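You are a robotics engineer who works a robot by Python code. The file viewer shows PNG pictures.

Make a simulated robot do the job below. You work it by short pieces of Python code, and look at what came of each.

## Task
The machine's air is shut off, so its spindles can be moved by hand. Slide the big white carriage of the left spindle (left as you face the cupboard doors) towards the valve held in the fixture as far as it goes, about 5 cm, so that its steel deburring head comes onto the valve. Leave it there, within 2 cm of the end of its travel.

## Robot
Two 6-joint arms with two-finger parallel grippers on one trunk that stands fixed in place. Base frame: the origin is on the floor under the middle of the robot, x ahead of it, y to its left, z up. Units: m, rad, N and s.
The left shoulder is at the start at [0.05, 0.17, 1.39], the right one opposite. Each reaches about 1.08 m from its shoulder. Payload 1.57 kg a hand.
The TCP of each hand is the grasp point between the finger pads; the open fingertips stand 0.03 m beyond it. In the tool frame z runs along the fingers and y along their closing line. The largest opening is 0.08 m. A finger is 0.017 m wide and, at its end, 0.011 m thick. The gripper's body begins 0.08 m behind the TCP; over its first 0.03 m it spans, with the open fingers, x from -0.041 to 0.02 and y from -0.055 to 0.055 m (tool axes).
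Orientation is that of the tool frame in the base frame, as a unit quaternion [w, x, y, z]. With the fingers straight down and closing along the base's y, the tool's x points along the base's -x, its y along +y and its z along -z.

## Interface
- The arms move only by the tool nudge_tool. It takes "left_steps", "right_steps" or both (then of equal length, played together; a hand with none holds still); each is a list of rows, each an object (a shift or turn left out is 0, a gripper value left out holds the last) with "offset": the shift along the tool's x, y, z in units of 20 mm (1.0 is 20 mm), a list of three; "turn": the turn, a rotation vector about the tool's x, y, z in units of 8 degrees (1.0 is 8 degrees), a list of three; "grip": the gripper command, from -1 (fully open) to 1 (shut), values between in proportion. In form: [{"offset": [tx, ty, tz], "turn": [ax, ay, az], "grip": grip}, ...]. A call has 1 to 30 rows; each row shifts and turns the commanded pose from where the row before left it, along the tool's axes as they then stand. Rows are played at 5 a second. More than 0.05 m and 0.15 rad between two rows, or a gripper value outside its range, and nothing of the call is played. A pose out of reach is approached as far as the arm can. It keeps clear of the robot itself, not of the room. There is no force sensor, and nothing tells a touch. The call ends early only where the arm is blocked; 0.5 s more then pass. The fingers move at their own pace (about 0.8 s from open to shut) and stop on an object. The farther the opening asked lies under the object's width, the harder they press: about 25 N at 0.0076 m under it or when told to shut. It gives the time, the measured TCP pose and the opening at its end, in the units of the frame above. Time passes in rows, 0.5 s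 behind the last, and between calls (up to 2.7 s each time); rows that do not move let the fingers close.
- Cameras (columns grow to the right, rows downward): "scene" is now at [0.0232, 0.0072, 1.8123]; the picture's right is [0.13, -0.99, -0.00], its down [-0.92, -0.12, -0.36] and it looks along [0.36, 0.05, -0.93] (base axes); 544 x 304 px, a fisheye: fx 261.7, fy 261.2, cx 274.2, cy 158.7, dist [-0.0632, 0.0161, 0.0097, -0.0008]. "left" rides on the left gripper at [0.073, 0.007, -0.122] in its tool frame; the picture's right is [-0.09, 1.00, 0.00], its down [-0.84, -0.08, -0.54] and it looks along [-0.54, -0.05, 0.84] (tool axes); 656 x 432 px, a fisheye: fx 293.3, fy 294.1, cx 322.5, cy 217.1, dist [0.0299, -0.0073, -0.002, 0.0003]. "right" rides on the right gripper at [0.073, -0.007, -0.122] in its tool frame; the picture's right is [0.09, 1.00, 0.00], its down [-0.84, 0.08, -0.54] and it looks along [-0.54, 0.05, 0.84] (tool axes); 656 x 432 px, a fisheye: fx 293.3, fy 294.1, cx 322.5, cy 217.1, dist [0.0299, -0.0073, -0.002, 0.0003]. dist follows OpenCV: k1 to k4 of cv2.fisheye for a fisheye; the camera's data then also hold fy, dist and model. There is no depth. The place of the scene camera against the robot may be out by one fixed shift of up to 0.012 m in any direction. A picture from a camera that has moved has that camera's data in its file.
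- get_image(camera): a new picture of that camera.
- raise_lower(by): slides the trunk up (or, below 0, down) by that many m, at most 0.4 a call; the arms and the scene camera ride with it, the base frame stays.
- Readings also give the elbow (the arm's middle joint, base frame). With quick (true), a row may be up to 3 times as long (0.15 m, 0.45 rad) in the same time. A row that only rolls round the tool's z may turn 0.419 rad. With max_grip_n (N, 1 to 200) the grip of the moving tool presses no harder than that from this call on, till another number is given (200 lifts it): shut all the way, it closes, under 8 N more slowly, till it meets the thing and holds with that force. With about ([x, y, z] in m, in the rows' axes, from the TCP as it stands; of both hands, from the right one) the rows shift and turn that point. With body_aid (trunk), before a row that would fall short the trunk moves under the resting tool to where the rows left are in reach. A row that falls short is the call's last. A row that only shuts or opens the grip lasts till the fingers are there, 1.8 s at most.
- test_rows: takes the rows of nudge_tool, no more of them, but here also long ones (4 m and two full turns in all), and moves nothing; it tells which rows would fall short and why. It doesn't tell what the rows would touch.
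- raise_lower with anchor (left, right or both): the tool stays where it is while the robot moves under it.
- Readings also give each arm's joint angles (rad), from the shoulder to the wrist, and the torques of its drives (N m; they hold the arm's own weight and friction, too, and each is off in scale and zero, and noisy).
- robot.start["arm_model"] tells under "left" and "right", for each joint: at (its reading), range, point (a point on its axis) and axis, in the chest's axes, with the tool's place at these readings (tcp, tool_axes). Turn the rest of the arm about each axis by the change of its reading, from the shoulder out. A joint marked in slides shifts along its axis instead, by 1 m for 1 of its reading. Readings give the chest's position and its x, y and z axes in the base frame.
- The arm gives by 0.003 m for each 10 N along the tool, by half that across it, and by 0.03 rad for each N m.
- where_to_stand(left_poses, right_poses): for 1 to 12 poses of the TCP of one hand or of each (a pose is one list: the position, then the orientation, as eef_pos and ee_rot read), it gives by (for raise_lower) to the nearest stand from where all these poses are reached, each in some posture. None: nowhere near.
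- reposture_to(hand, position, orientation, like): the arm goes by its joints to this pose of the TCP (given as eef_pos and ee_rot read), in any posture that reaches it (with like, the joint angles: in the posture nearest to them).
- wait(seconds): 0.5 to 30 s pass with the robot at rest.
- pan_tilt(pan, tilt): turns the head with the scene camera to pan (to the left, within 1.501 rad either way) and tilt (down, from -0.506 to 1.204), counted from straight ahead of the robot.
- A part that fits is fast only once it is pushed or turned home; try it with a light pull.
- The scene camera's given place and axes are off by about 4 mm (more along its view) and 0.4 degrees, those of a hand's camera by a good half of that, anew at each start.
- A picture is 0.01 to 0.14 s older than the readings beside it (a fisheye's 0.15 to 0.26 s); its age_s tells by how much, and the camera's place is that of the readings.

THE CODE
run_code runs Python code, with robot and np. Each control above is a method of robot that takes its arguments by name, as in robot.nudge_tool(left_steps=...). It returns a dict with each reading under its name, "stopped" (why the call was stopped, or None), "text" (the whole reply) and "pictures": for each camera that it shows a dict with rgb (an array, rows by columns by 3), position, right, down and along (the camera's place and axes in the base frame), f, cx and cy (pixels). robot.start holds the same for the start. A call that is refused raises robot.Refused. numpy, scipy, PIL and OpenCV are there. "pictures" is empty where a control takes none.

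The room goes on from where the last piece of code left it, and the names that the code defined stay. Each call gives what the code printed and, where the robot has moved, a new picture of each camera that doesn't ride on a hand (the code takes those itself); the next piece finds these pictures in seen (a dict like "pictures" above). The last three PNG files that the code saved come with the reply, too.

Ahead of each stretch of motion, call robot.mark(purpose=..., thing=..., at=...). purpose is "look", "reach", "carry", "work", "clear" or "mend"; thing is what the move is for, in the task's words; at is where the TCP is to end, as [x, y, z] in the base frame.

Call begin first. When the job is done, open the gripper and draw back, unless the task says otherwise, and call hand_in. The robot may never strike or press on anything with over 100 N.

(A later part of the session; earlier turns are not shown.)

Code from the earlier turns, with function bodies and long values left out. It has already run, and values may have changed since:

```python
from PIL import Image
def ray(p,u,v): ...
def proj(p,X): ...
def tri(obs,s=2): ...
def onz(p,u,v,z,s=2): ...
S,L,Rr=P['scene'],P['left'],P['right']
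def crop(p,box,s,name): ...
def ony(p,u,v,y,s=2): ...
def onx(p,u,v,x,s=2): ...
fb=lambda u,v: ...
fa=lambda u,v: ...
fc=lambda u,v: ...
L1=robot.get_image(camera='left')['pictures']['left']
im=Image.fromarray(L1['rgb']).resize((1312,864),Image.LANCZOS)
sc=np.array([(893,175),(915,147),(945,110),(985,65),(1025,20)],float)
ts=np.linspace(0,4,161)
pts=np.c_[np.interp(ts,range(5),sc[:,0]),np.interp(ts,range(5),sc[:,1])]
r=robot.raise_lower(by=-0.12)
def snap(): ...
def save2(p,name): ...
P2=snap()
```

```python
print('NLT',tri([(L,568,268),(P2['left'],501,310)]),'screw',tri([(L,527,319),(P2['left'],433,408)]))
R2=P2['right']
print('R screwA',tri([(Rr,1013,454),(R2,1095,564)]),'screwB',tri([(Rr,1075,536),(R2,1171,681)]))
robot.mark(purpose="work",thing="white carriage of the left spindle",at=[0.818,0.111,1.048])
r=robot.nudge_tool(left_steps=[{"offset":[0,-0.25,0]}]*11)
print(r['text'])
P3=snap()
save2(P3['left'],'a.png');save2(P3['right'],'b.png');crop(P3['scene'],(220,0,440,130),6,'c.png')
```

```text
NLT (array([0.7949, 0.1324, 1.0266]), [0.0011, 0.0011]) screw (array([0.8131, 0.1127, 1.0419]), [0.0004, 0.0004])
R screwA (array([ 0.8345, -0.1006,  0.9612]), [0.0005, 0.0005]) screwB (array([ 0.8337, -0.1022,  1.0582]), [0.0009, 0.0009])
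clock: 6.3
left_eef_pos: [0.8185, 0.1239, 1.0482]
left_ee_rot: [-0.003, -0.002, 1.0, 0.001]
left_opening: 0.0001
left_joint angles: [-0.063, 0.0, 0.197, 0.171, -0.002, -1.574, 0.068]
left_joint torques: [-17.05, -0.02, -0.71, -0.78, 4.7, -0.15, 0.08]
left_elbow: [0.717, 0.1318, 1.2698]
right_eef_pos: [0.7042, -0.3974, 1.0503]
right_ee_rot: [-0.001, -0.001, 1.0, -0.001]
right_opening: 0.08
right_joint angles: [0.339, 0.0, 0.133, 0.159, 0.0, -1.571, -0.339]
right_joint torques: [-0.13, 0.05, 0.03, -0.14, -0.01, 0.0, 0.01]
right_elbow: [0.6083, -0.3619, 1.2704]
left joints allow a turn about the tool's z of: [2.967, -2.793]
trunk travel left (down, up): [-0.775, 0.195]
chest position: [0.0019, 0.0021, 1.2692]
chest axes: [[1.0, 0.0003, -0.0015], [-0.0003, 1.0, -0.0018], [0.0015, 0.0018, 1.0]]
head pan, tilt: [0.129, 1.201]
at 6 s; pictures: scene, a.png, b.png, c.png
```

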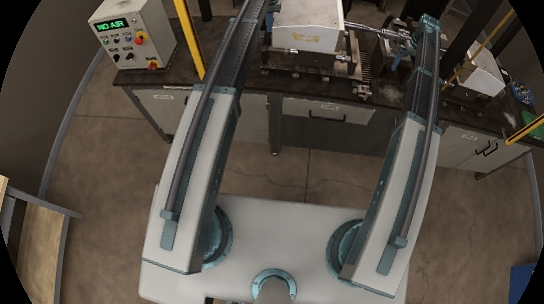

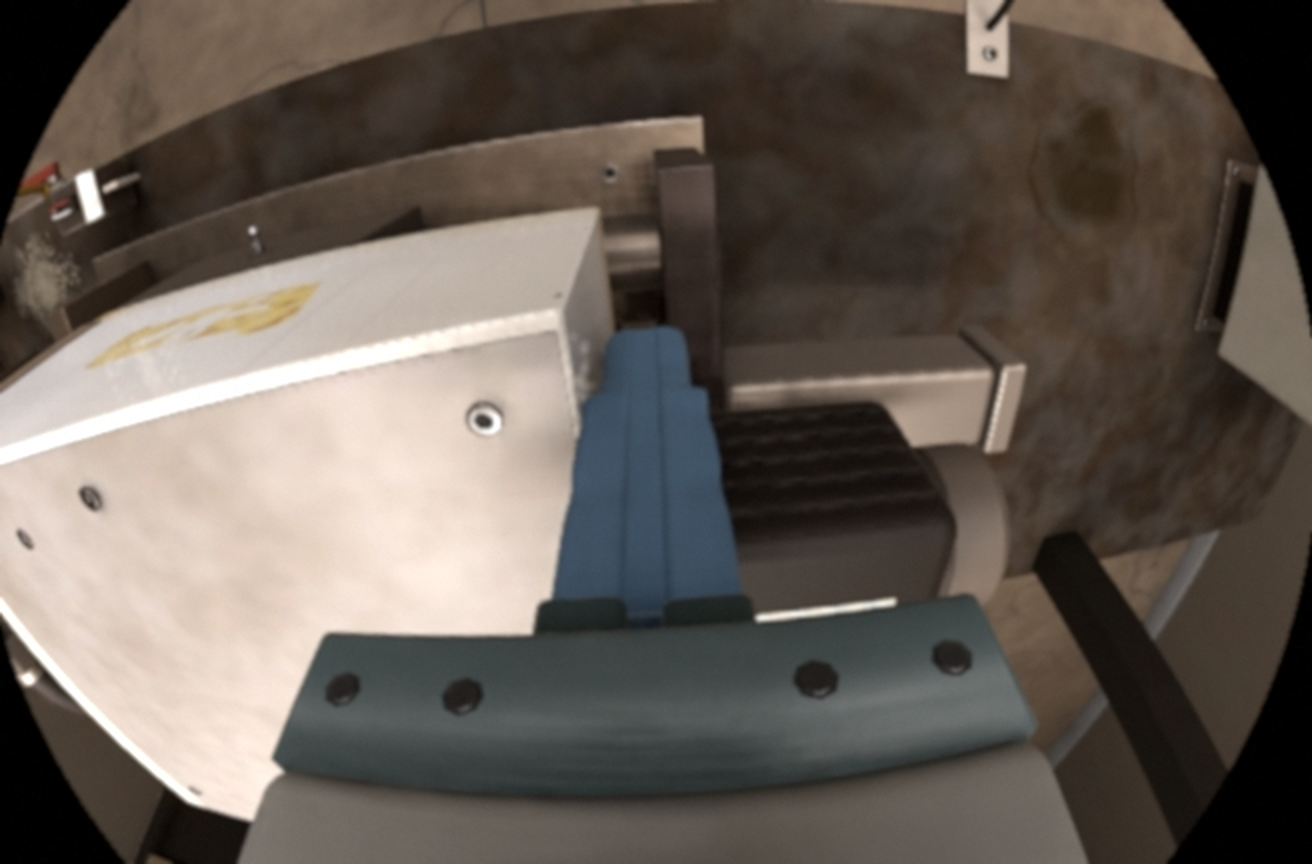

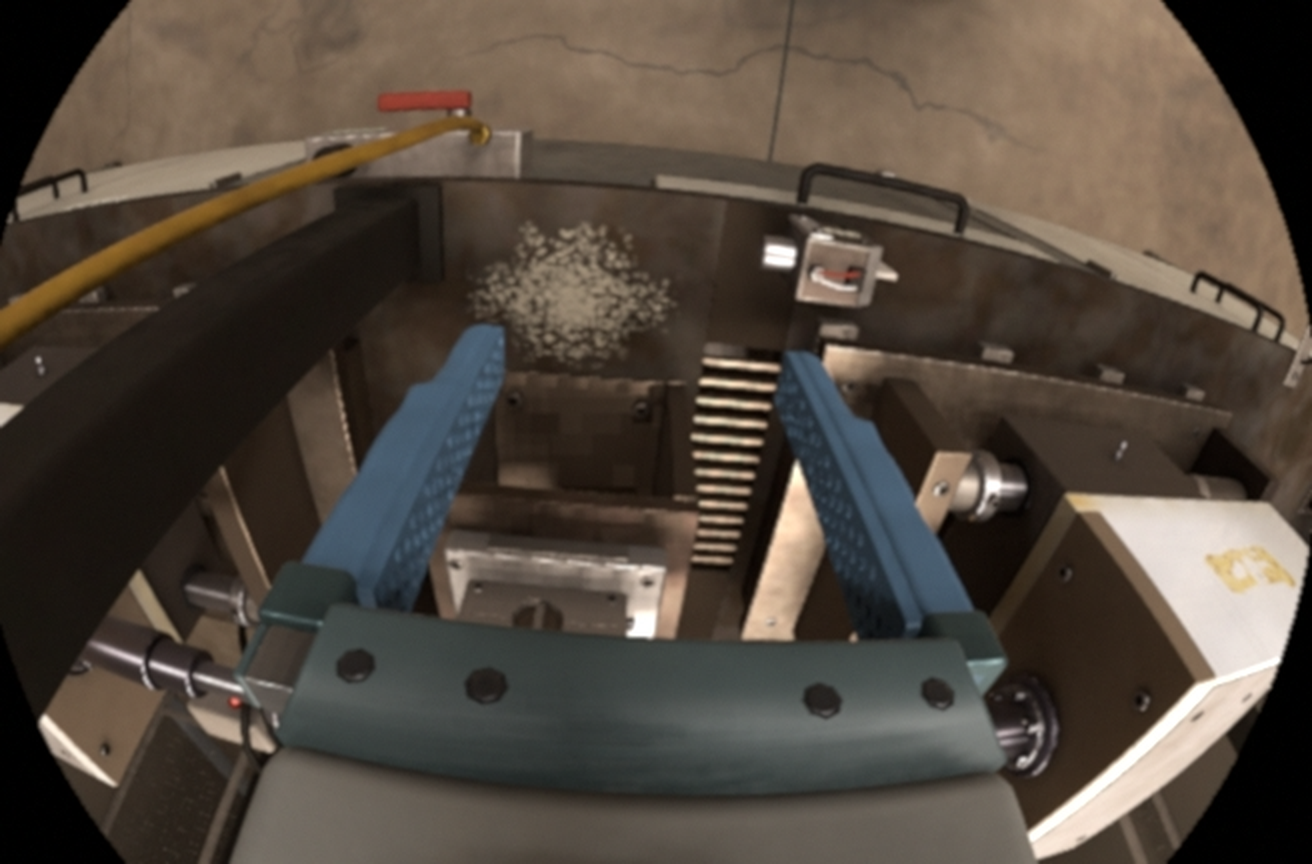

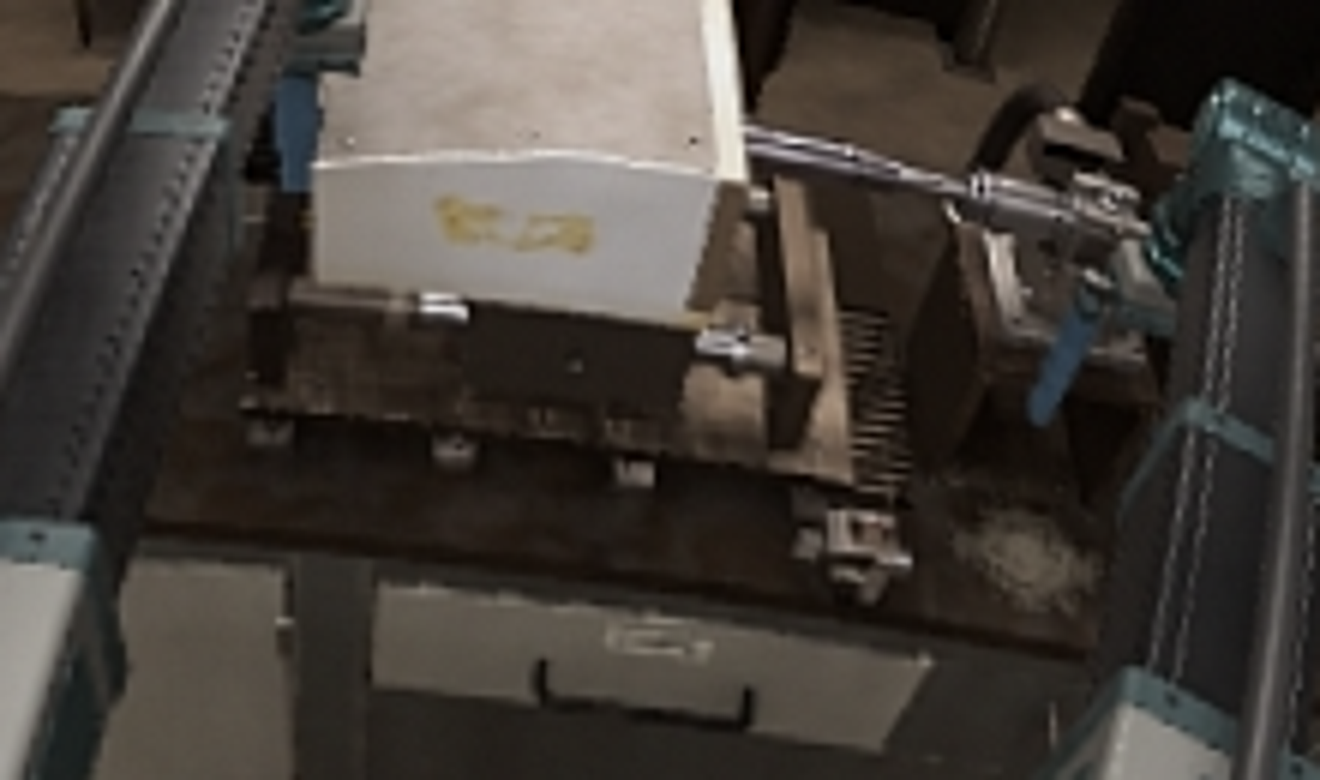

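```python
R3=P3['right']
a0=onx(R2,1095,564,0.8345); b0=onx(R2,1171,681,0.8337)
print(a0,onx(R3,1065,572,0.8345)); print(b0,onx(R3,1143,700,0.8337))
print('static screw',onz(R2,939,483,0.94),onz(R3,940,488,0.94))
crop(R2,(450,195,590,285),9,'a.png');crop(R3,(450,195,590,285),9,'b.png')
```

```text
[ 0.8345 -0.0997  0.9607] [ 0.8345 -0.13    0.9705]
[ 0.8337 -0.1006  1.0578] [ 0.8337 -0.1302  1.0686]
static screw [ 0.7925 -0.2359  0.94  ] [ 0.7987 -0.2282  0.94  ]
at 6 s; pictures: a.png, b.png
```

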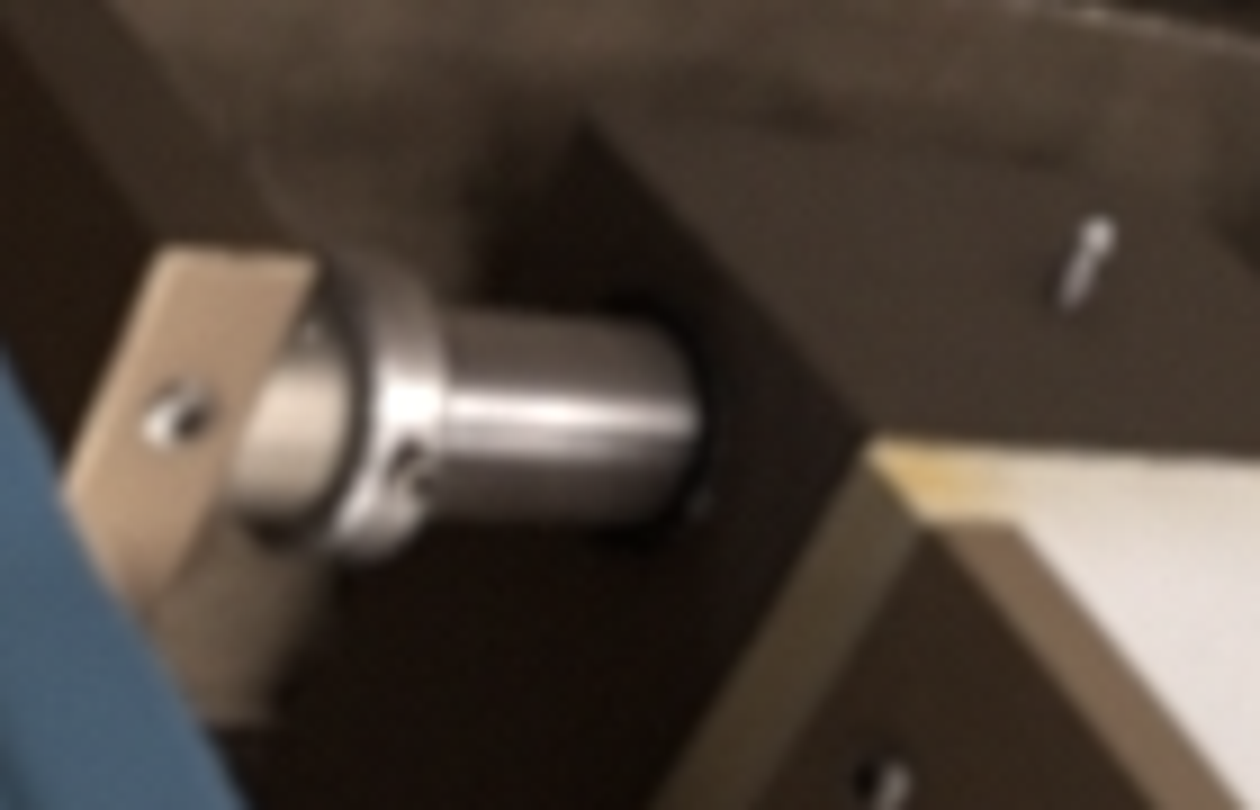

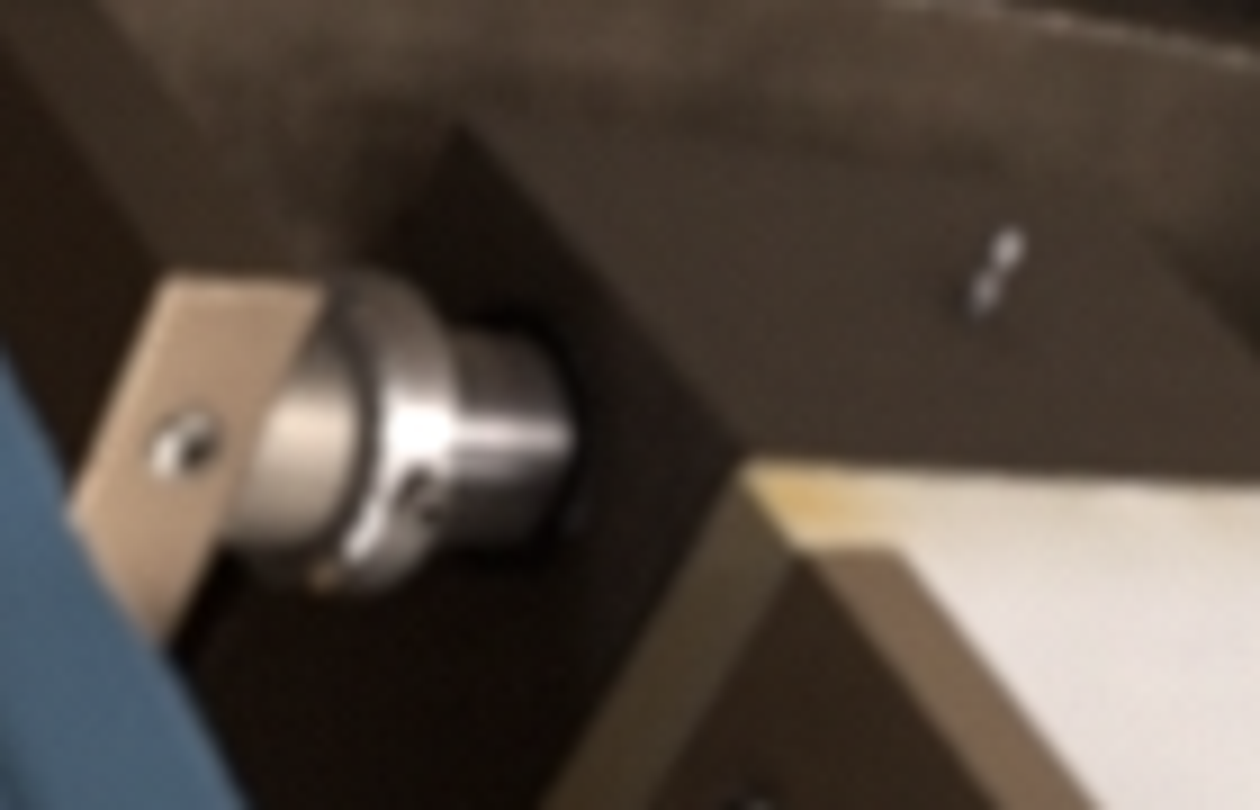

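```python
robot.mark(purpose="work",thing="white carriage of the left spindle",at=[0.818,0.099,1.048])
r=robot.nudge_tool(left_steps=[{"offset":[0,-d,0]} for d in (0.25,0.25,0.25,0.2,0.15,0.1,0.1)])
print(r['text'])
P4=snap()
crop(P4['right'],(450,195,590,285),9,'a.png');save2(P4['left'],'b.png');crop(P4['scene'],(220,0,440,130),6,'c.png')
```

```text
clock: 8.1
left_eef_pos: [0.8175, 0.1075, 1.048]
left_ee_rot: [-0.003, -0.003, 1.0, 0.0]
left_opening: 0.0001
left_joint angles: [-0.087, 0.0, 0.199, 0.171, -0.003, -1.574, 0.093]
left_joint torques: [-30.94, -0.02, 1.67, 1.53, 8.59, 0.31, 0.18]
left_elbow: [0.7146, 0.1114, 1.2685]
right_eef_pos: [0.7038, -0.3971, 1.05]
right_ee_rot: [-0.001, -0.001, 1.0, -0.001]
right_opening: 0.08
right_joint angles: [0.34, 0.0, 0.133, 0.159, 0.002, -1.573, -0.34]
right_joint torques: [0.18, 0.03, -0.13, -0.18, 0.01, 0.02, 0.01]
right_elbow: [0.6086, -0.3684, 1.2694]
left joints allow a turn about the tool's z of: [2.967, -2.793]
trunk travel left (down, up): [-0.775, 0.195]
chest position: [0.0012, 0.0052, 1.2705]
chest axes: [[1.0, 0.0003, -0.0014], [-0.0004, 1.0, -0.0036], [0.0014, 0.0036, 1.0]]
head pan, tilt: [0.129, 1.201]
at 8 s; pictures: scene, a.png, b.png, c.png
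```

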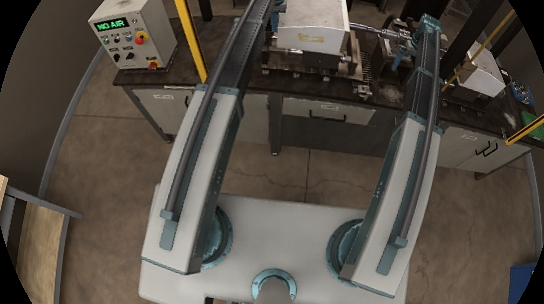

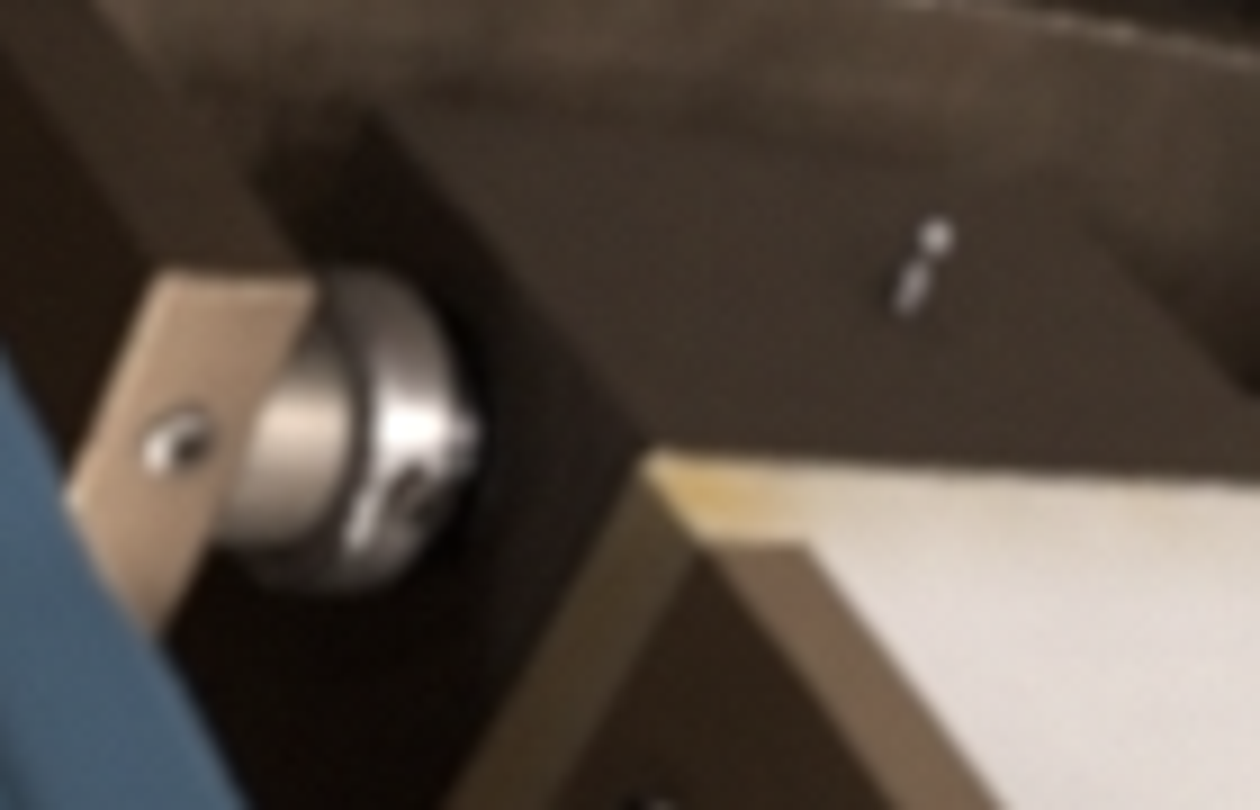

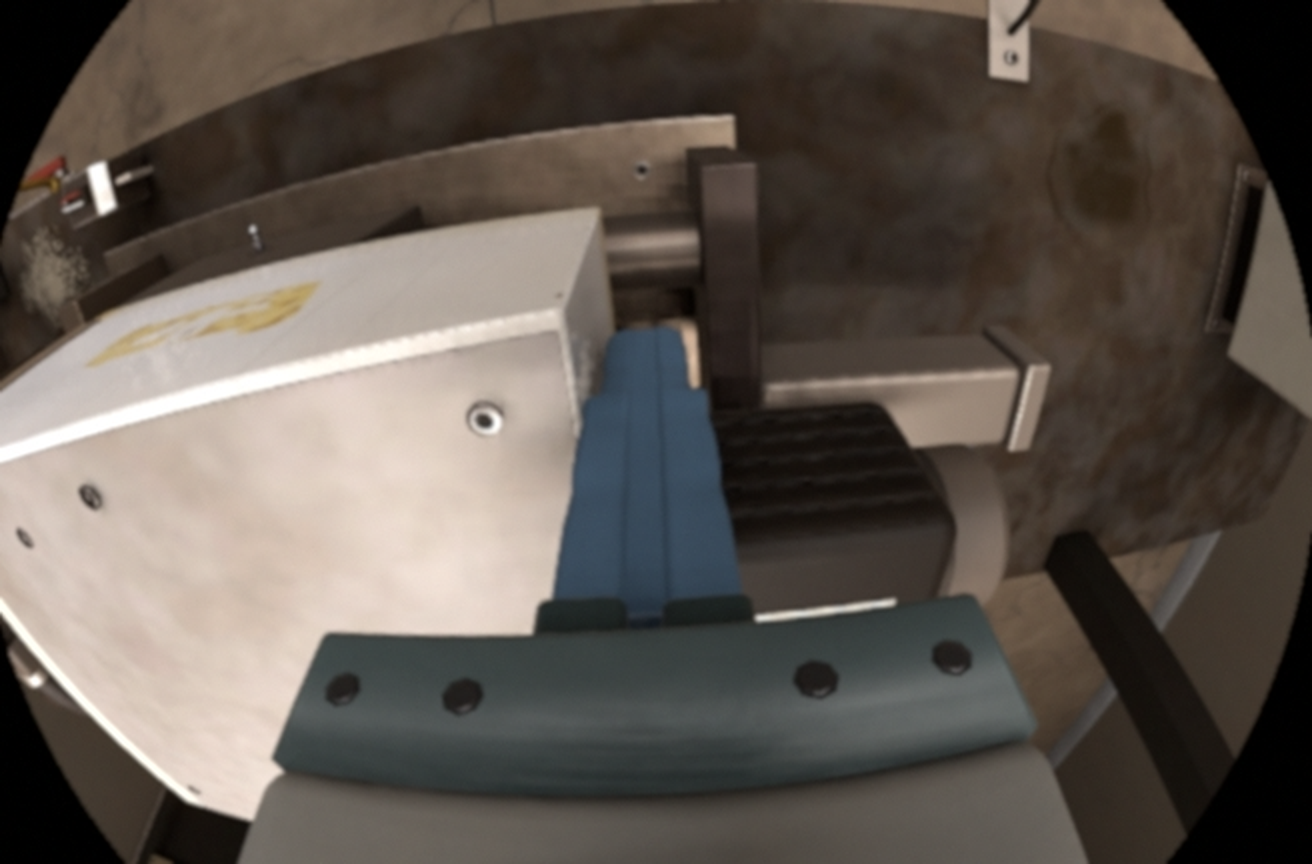

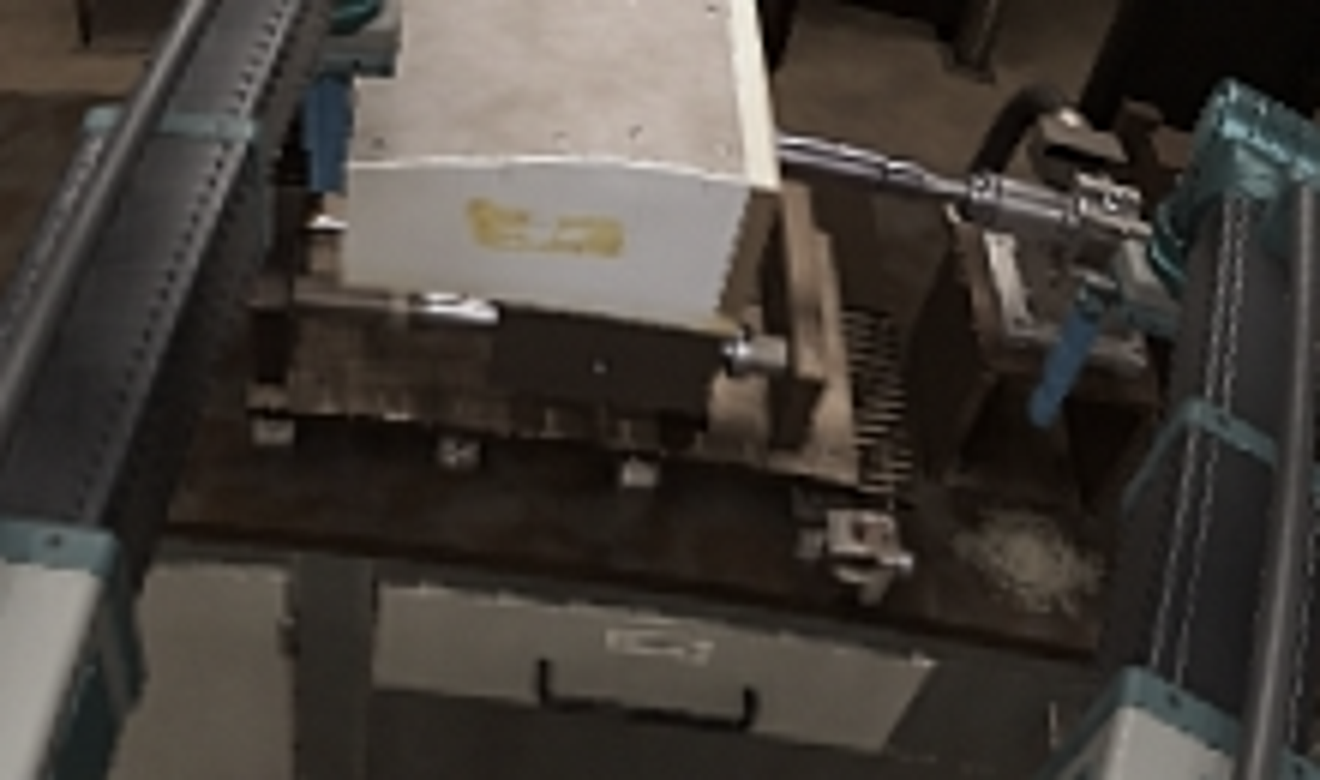

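```python
R4=P4['right']
f9=lambda u,v:(900+u/4.5,390+v/4.5)
# slide block's corner, and a fixed screw as reference
for nm,p,c,s in [('P2',R2,(872,440),(178,418)),('P3',R3,(745,465),(185,445)),('P4',R4,(648,458),(178,443))]:
    o,d=ray(p,*( (np.array(f9(*c))+.5)/2-.5)); 
    print(nm,onx(p,*f9(*c),0.79),onx(p,*f9(*s),0.81))
# bar length visible: collar edge vs block entry
for nm,p,a,b in [('P2',R2,(445,415),(700,420)),('P3',R3,(455,435),(575,437)),('P4',R4,(450,432),(480,435))]:
    print(nm,onx(p,*f9(*a),0.80),onx(p,*f9(*b),0.803))
for nm,p,uv in [('P2',P2['left'],(534,181)),('P3',P3['left'],(610,173)),('P4',P4['left'],(642,170))]:
    print(nm,onz(p,*uv,0.84))
for i,(q,n) in enumerate([(P2,'a'),(P3,'b'),(P4,'c')]): crop(q['scene'],(320,10,420,75),12,n+'.png')
```

```text
P2 [ 0.79   -0.1162  0.9394] [ 0.81   -0.2168  0.9152]
P3 [ 0.79   -0.1449  0.9505] [ 0.81   -0.2158  0.9251]
P4 [ 0.79   -0.1611  0.9507] [ 0.81   -0.2149  0.9253]
P2 [ 0.8    -0.1823  0.925 ] [ 0.803  -0.128   0.9182]
P3 [ 0.8    -0.1805  0.9333] [ 0.803  -0.1541  0.9279]
P4 [ 0.8    -0.1794  0.9333] [ 0.803  -0.1704  0.9294]
P2 [0.7837 0.1097 0.84  ]
P3 [0.7844 0.1068 0.84  ]
P4 [0.7841 0.1089 0.84  ]
at 8 s; pictures: a.png, b.png, c.png
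```

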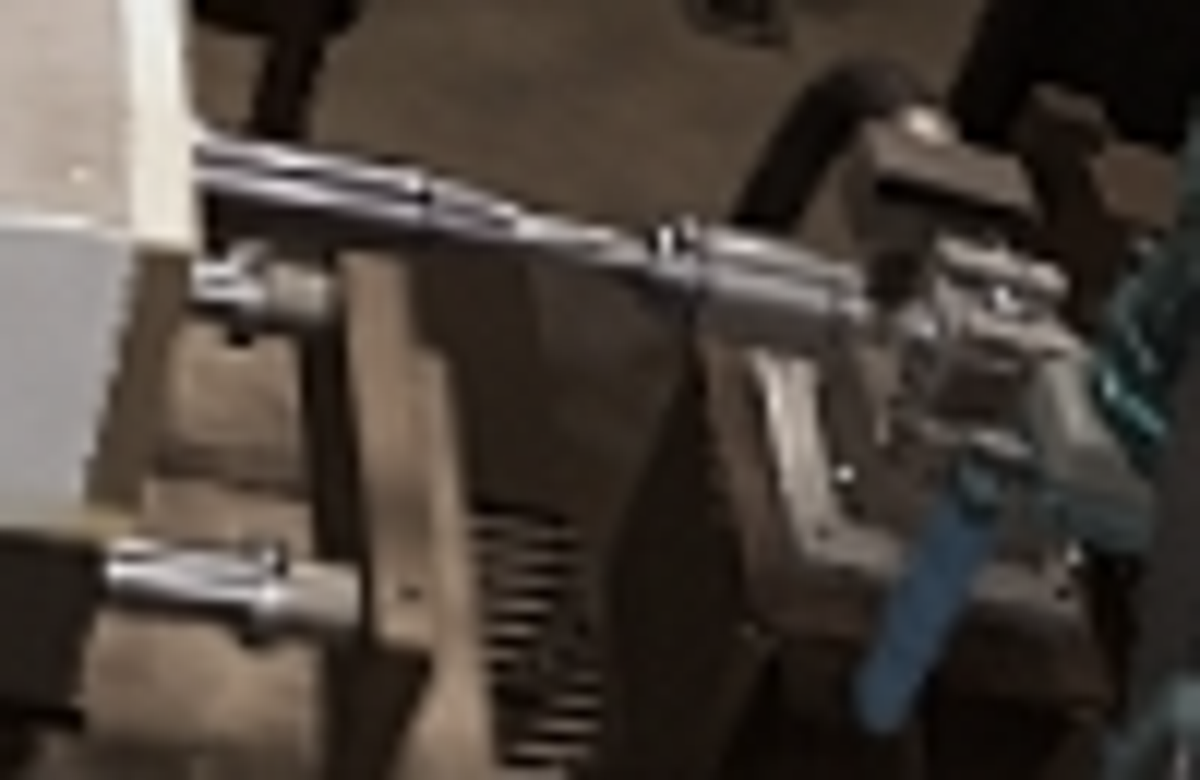

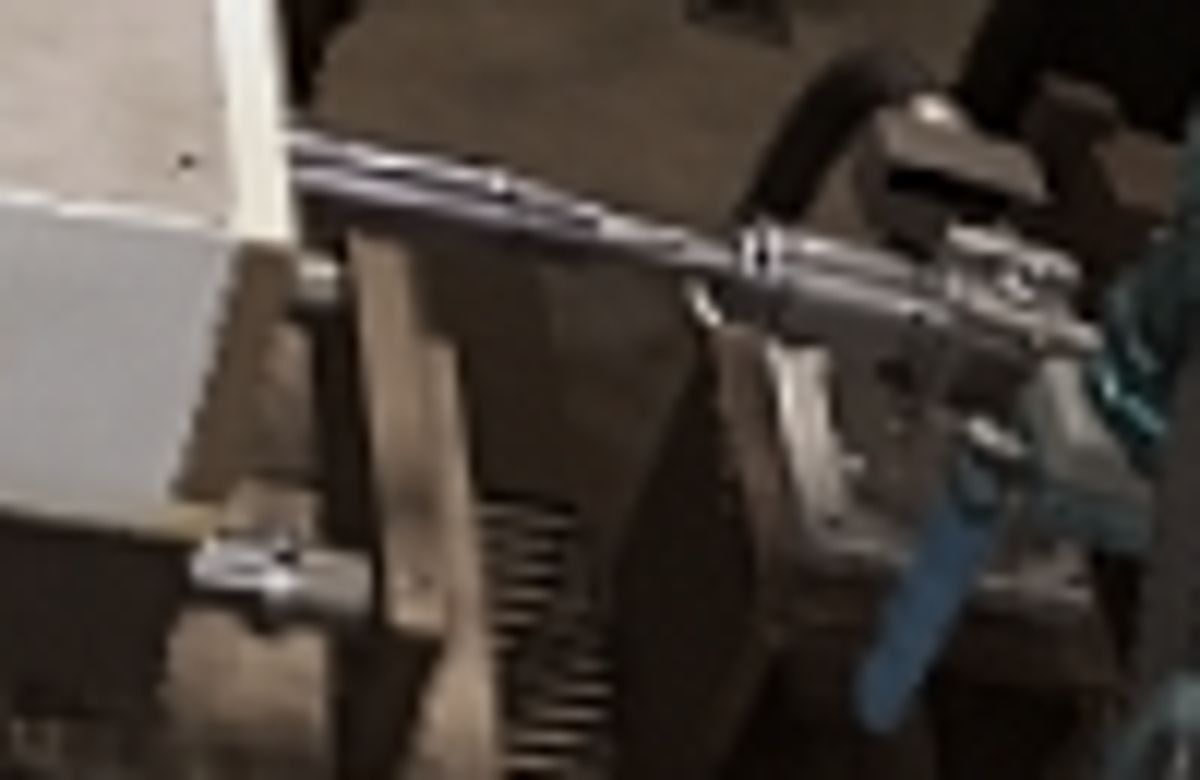

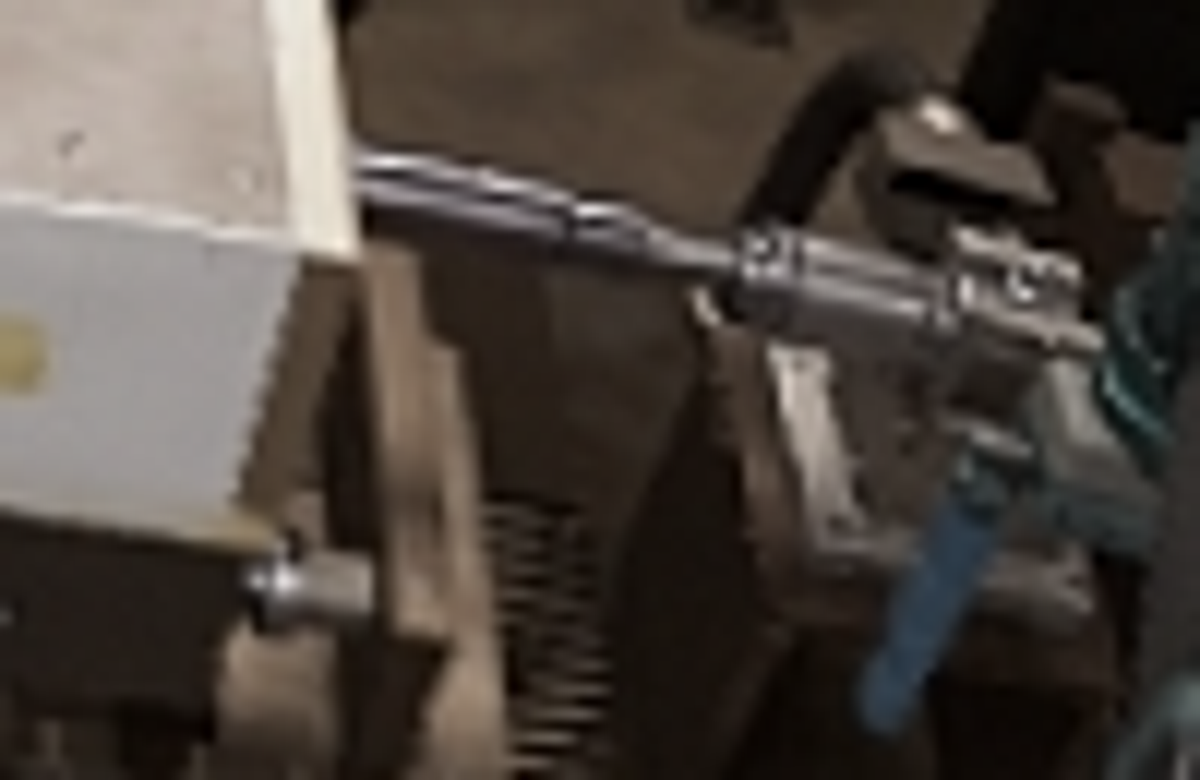

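```python
robot.mark(purpose="work",thing="white carriage of the left spindle",at=[0.818,0.101,1.048])
r=robot.nudge_tool(left_steps=[{"offset":[0,-0.1,0]}]*5)
print(r['text'])
P5=snap()
crop(P5['right'],(450,195,590,285),9,'a.png');crop(P5['scene'],(320,10,420,75),12,'b.png')
```

```text
clock: 9.4
left_eef_pos: [0.8184, 0.0996, 1.0479]
left_ee_rot: [-0.002, -0.003, 1.0, 0.0]
left_opening: 0.0001
left_joint angles: [-0.098, 0.0, 0.199, 0.173, -0.003, -1.574, 0.106]
left_joint torques: [-36.36, -0.03, 3.81, 4.33, 10.05, 0.87, 0.22]
left_elbow: [0.7176, 0.1071, 1.2694]
right_eef_pos: [0.7037, -0.3967, 1.0503]
right_ee_rot: [0.0, 0.0, 1.0, -0.003]
right_opening: 0.08
right_joint angles: [0.34, 0.0, 0.133, 0.159, 0.002, -1.573, -0.34]
right_joint torques: [0.21, 0.06, 0.19, 0.01, -0.01, 0.0, 0.0]
right_elbow: [0.6086, -0.3684, 1.2694]
left joints allow a turn about the tool's z of: [3.142, -2.793]
trunk travel left (down, up): [-0.775, 0.195]
chest position: [0.0012, 0.0052, 1.2702]
chest axes: [[1.0, 0.0004, -0.0013], [-0.0004, 1.0, -0.0043], [0.0013, 0.0043, 1.0]]
head pan, tilt: [0.129, 1.201]
at 9 s; pictures: scene, a.png, b.png
```

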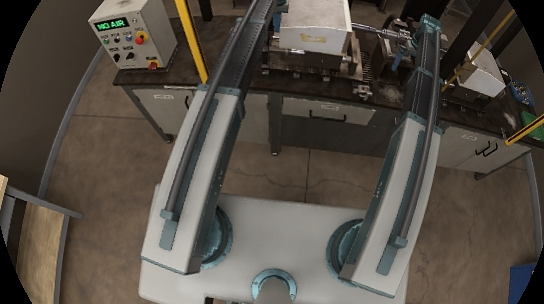

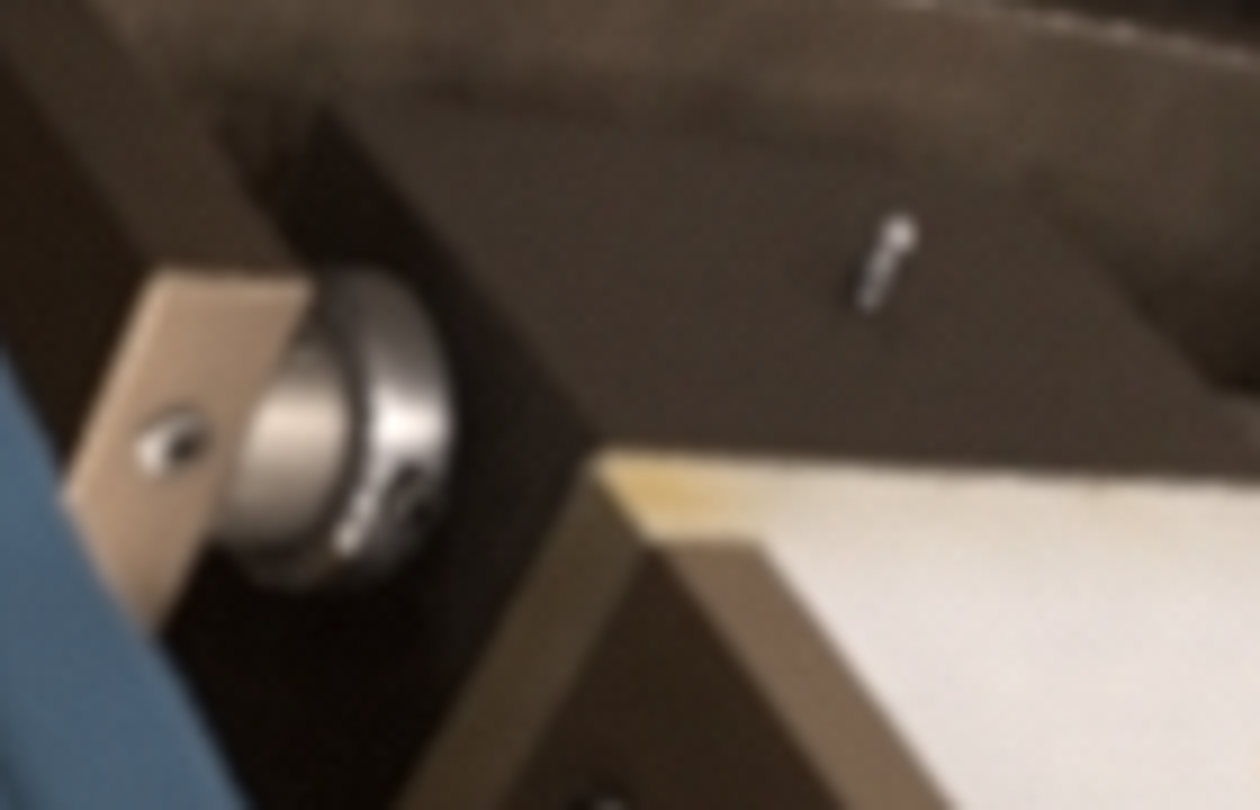

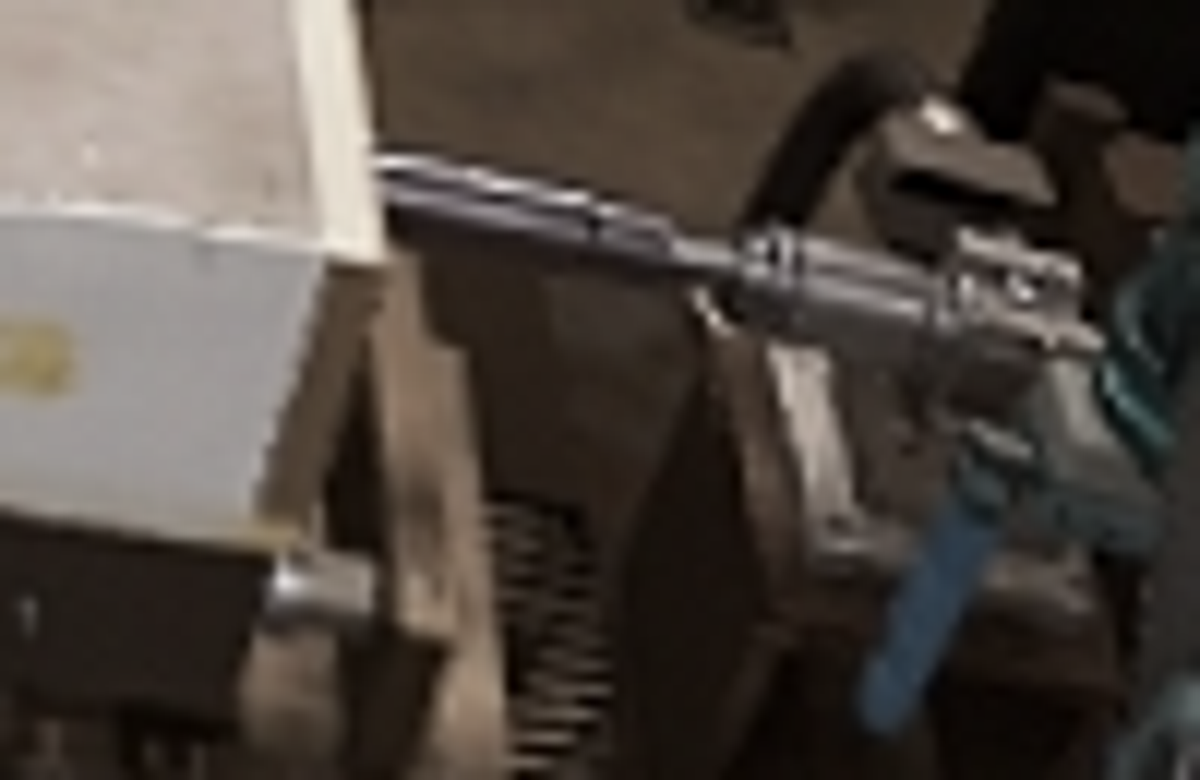

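```python
R5=P5['right']
print('P5',onx(R5,*f9(592,455),0.79),onx(R5,*f9(172,443),0.81))
robot.mark(purpose="work",thing="white carriage of the left spindle",at=[0.818,0.099,1.048])
r=robot.nudge_tool(left_steps=[{"offset":[0,-0.1,0]}]*2)
print(r['text'])
P6=snap()
crop(P6['right'],(450,195,590,285),9,'a.png')
```

```text
P5 [ 0.79   -0.1705  0.9509] [ 0.81   -0.2154  0.9256]
clock: 10.4
left_eef_pos: [0.8174, 0.1053, 1.0481]
left_ee_rot: [-0.002, -0.003, 1.0, -0.002]
left_opening: 0.0097
left_joint angles: [-0.084, 0.0, 0.199, 0.171, 0.003, -1.574, 0.091]
left_joint torques: [-13.14, 0.01, 2.98, 2.86, 2.81, 0.44, 0.18]
left_elbow: [0.7154, 0.1114, 1.2711]
right_eef_pos: [0.7031, -0.3988, 1.0491]
right_ee_rot: [0.0, 0.001, 1.0, -0.002]
right_opening: 0.08
right_joint angles: [0.339, 0.0, 0.133, 0.159, 0.0, -1.571, -0.339]
right_joint torques: [0.34, 0.06, 0.25, 0.02, -0.16, 0.07, 0.06]
right_elbow: [0.6103, -0.3664, 1.2724]
left joints allow a turn about the tool's z of: [2.967, -2.793]
trunk travel left (down, up): [-0.775, 0.195]
chest position: [0.0029, 0.0019, 1.2705]
chest axes: [[1.0, -0.0013, -0.0015], [0.0013, 1.0, -0.0022], [0.0015, 0.0022, 1.0]]
head pan, tilt: [0.129, 1.201]
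stopped in row 2 (left hand): the arm was blocked; the commanded pose is now the measured one
at 11 s; pictures: scene, a.png
```

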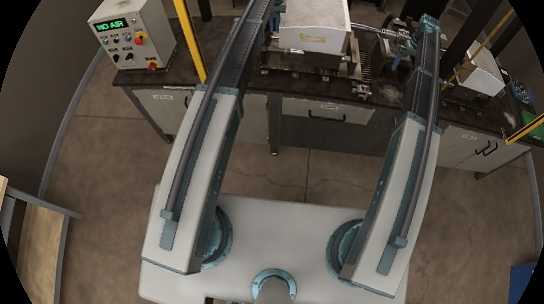

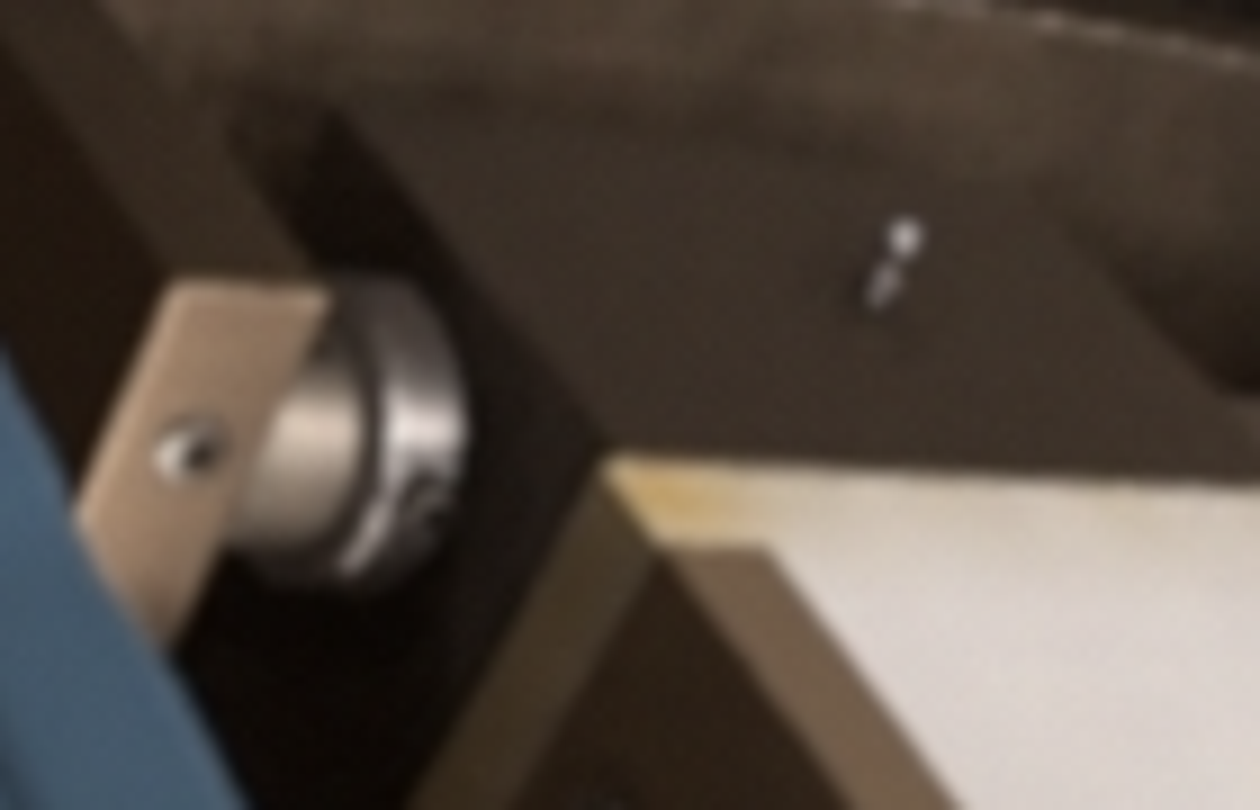

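```python
robot.mark(purpose="clear",thing="white carriage of the left spindle",at=[0.817,0.17,1.048])
rows=[{"offset":[0,0.15,0]},{"offset":[0,0.2,0]},{"offset":[0,0.3,0]},{"offset":[0,0.45,0]},
      {"offset":[0,0.55,0],"grip":0.4},{"offset":[0,0.6,0],"grip":-0.1},{"offset":[0,0.6,0],"grip":-0.6},{"offset":[0,0.4,0],"grip":-1}]
r=robot.nudge_tool(left_steps=rows)
print(r['text'])
P7=snap()
crop(P7['right'],(450,195,590,285),9,'a.png');save2(P7['left'],'b.png');crop(P7['scene'],(220,0,440,130),6,'c.png')
```

```text
clock: 13.0
left_eef_pos: [0.818, 0.1603, 1.0485]
left_ee_rot: [-0.001, -0.004, 1.0, 0.002]
left_opening: 0.08
left_joint angles: [-0.014, 0.0, 0.195, 0.169, -0.005, -1.571, 0.021]
left_joint torques: [-0.27, -0.03, 0.07, 0.22, -0.03, -0.04, 0.04]
left_elbow: [0.7128, 0.1616, 1.2723]
right_eef_pos: [0.7029, -0.4007, 1.0494]
right_ee_rot: [-0.001, 0.0, 1.0, 0.0]
right_opening: 0.08
right_joint angles: [0.339, 0.0, 0.133, 0.159, 0.0, -1.571, -0.339]
right_joint torques: [-0.21, 0.06, -0.23, -0.12, -0.01, 0.0, 0.02]
right_elbow: [0.6103, -0.3664, 1.2724]
left joints allow a turn about the tool's z of: [2.967, -2.967]
trunk travel left (down, up): [-0.775, 0.195]
chest position: [0.0011, -0.0007, 1.27]
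chest axes: [[1.0, 0.0, -0.0017], [0.0, 1.0, 0.0004], [0.0017, -0.0004, 1.0]]
head pan, tilt: [0.129, 1.201]
at 13 s; pictures: scene, a.png, b.png, c.png
```

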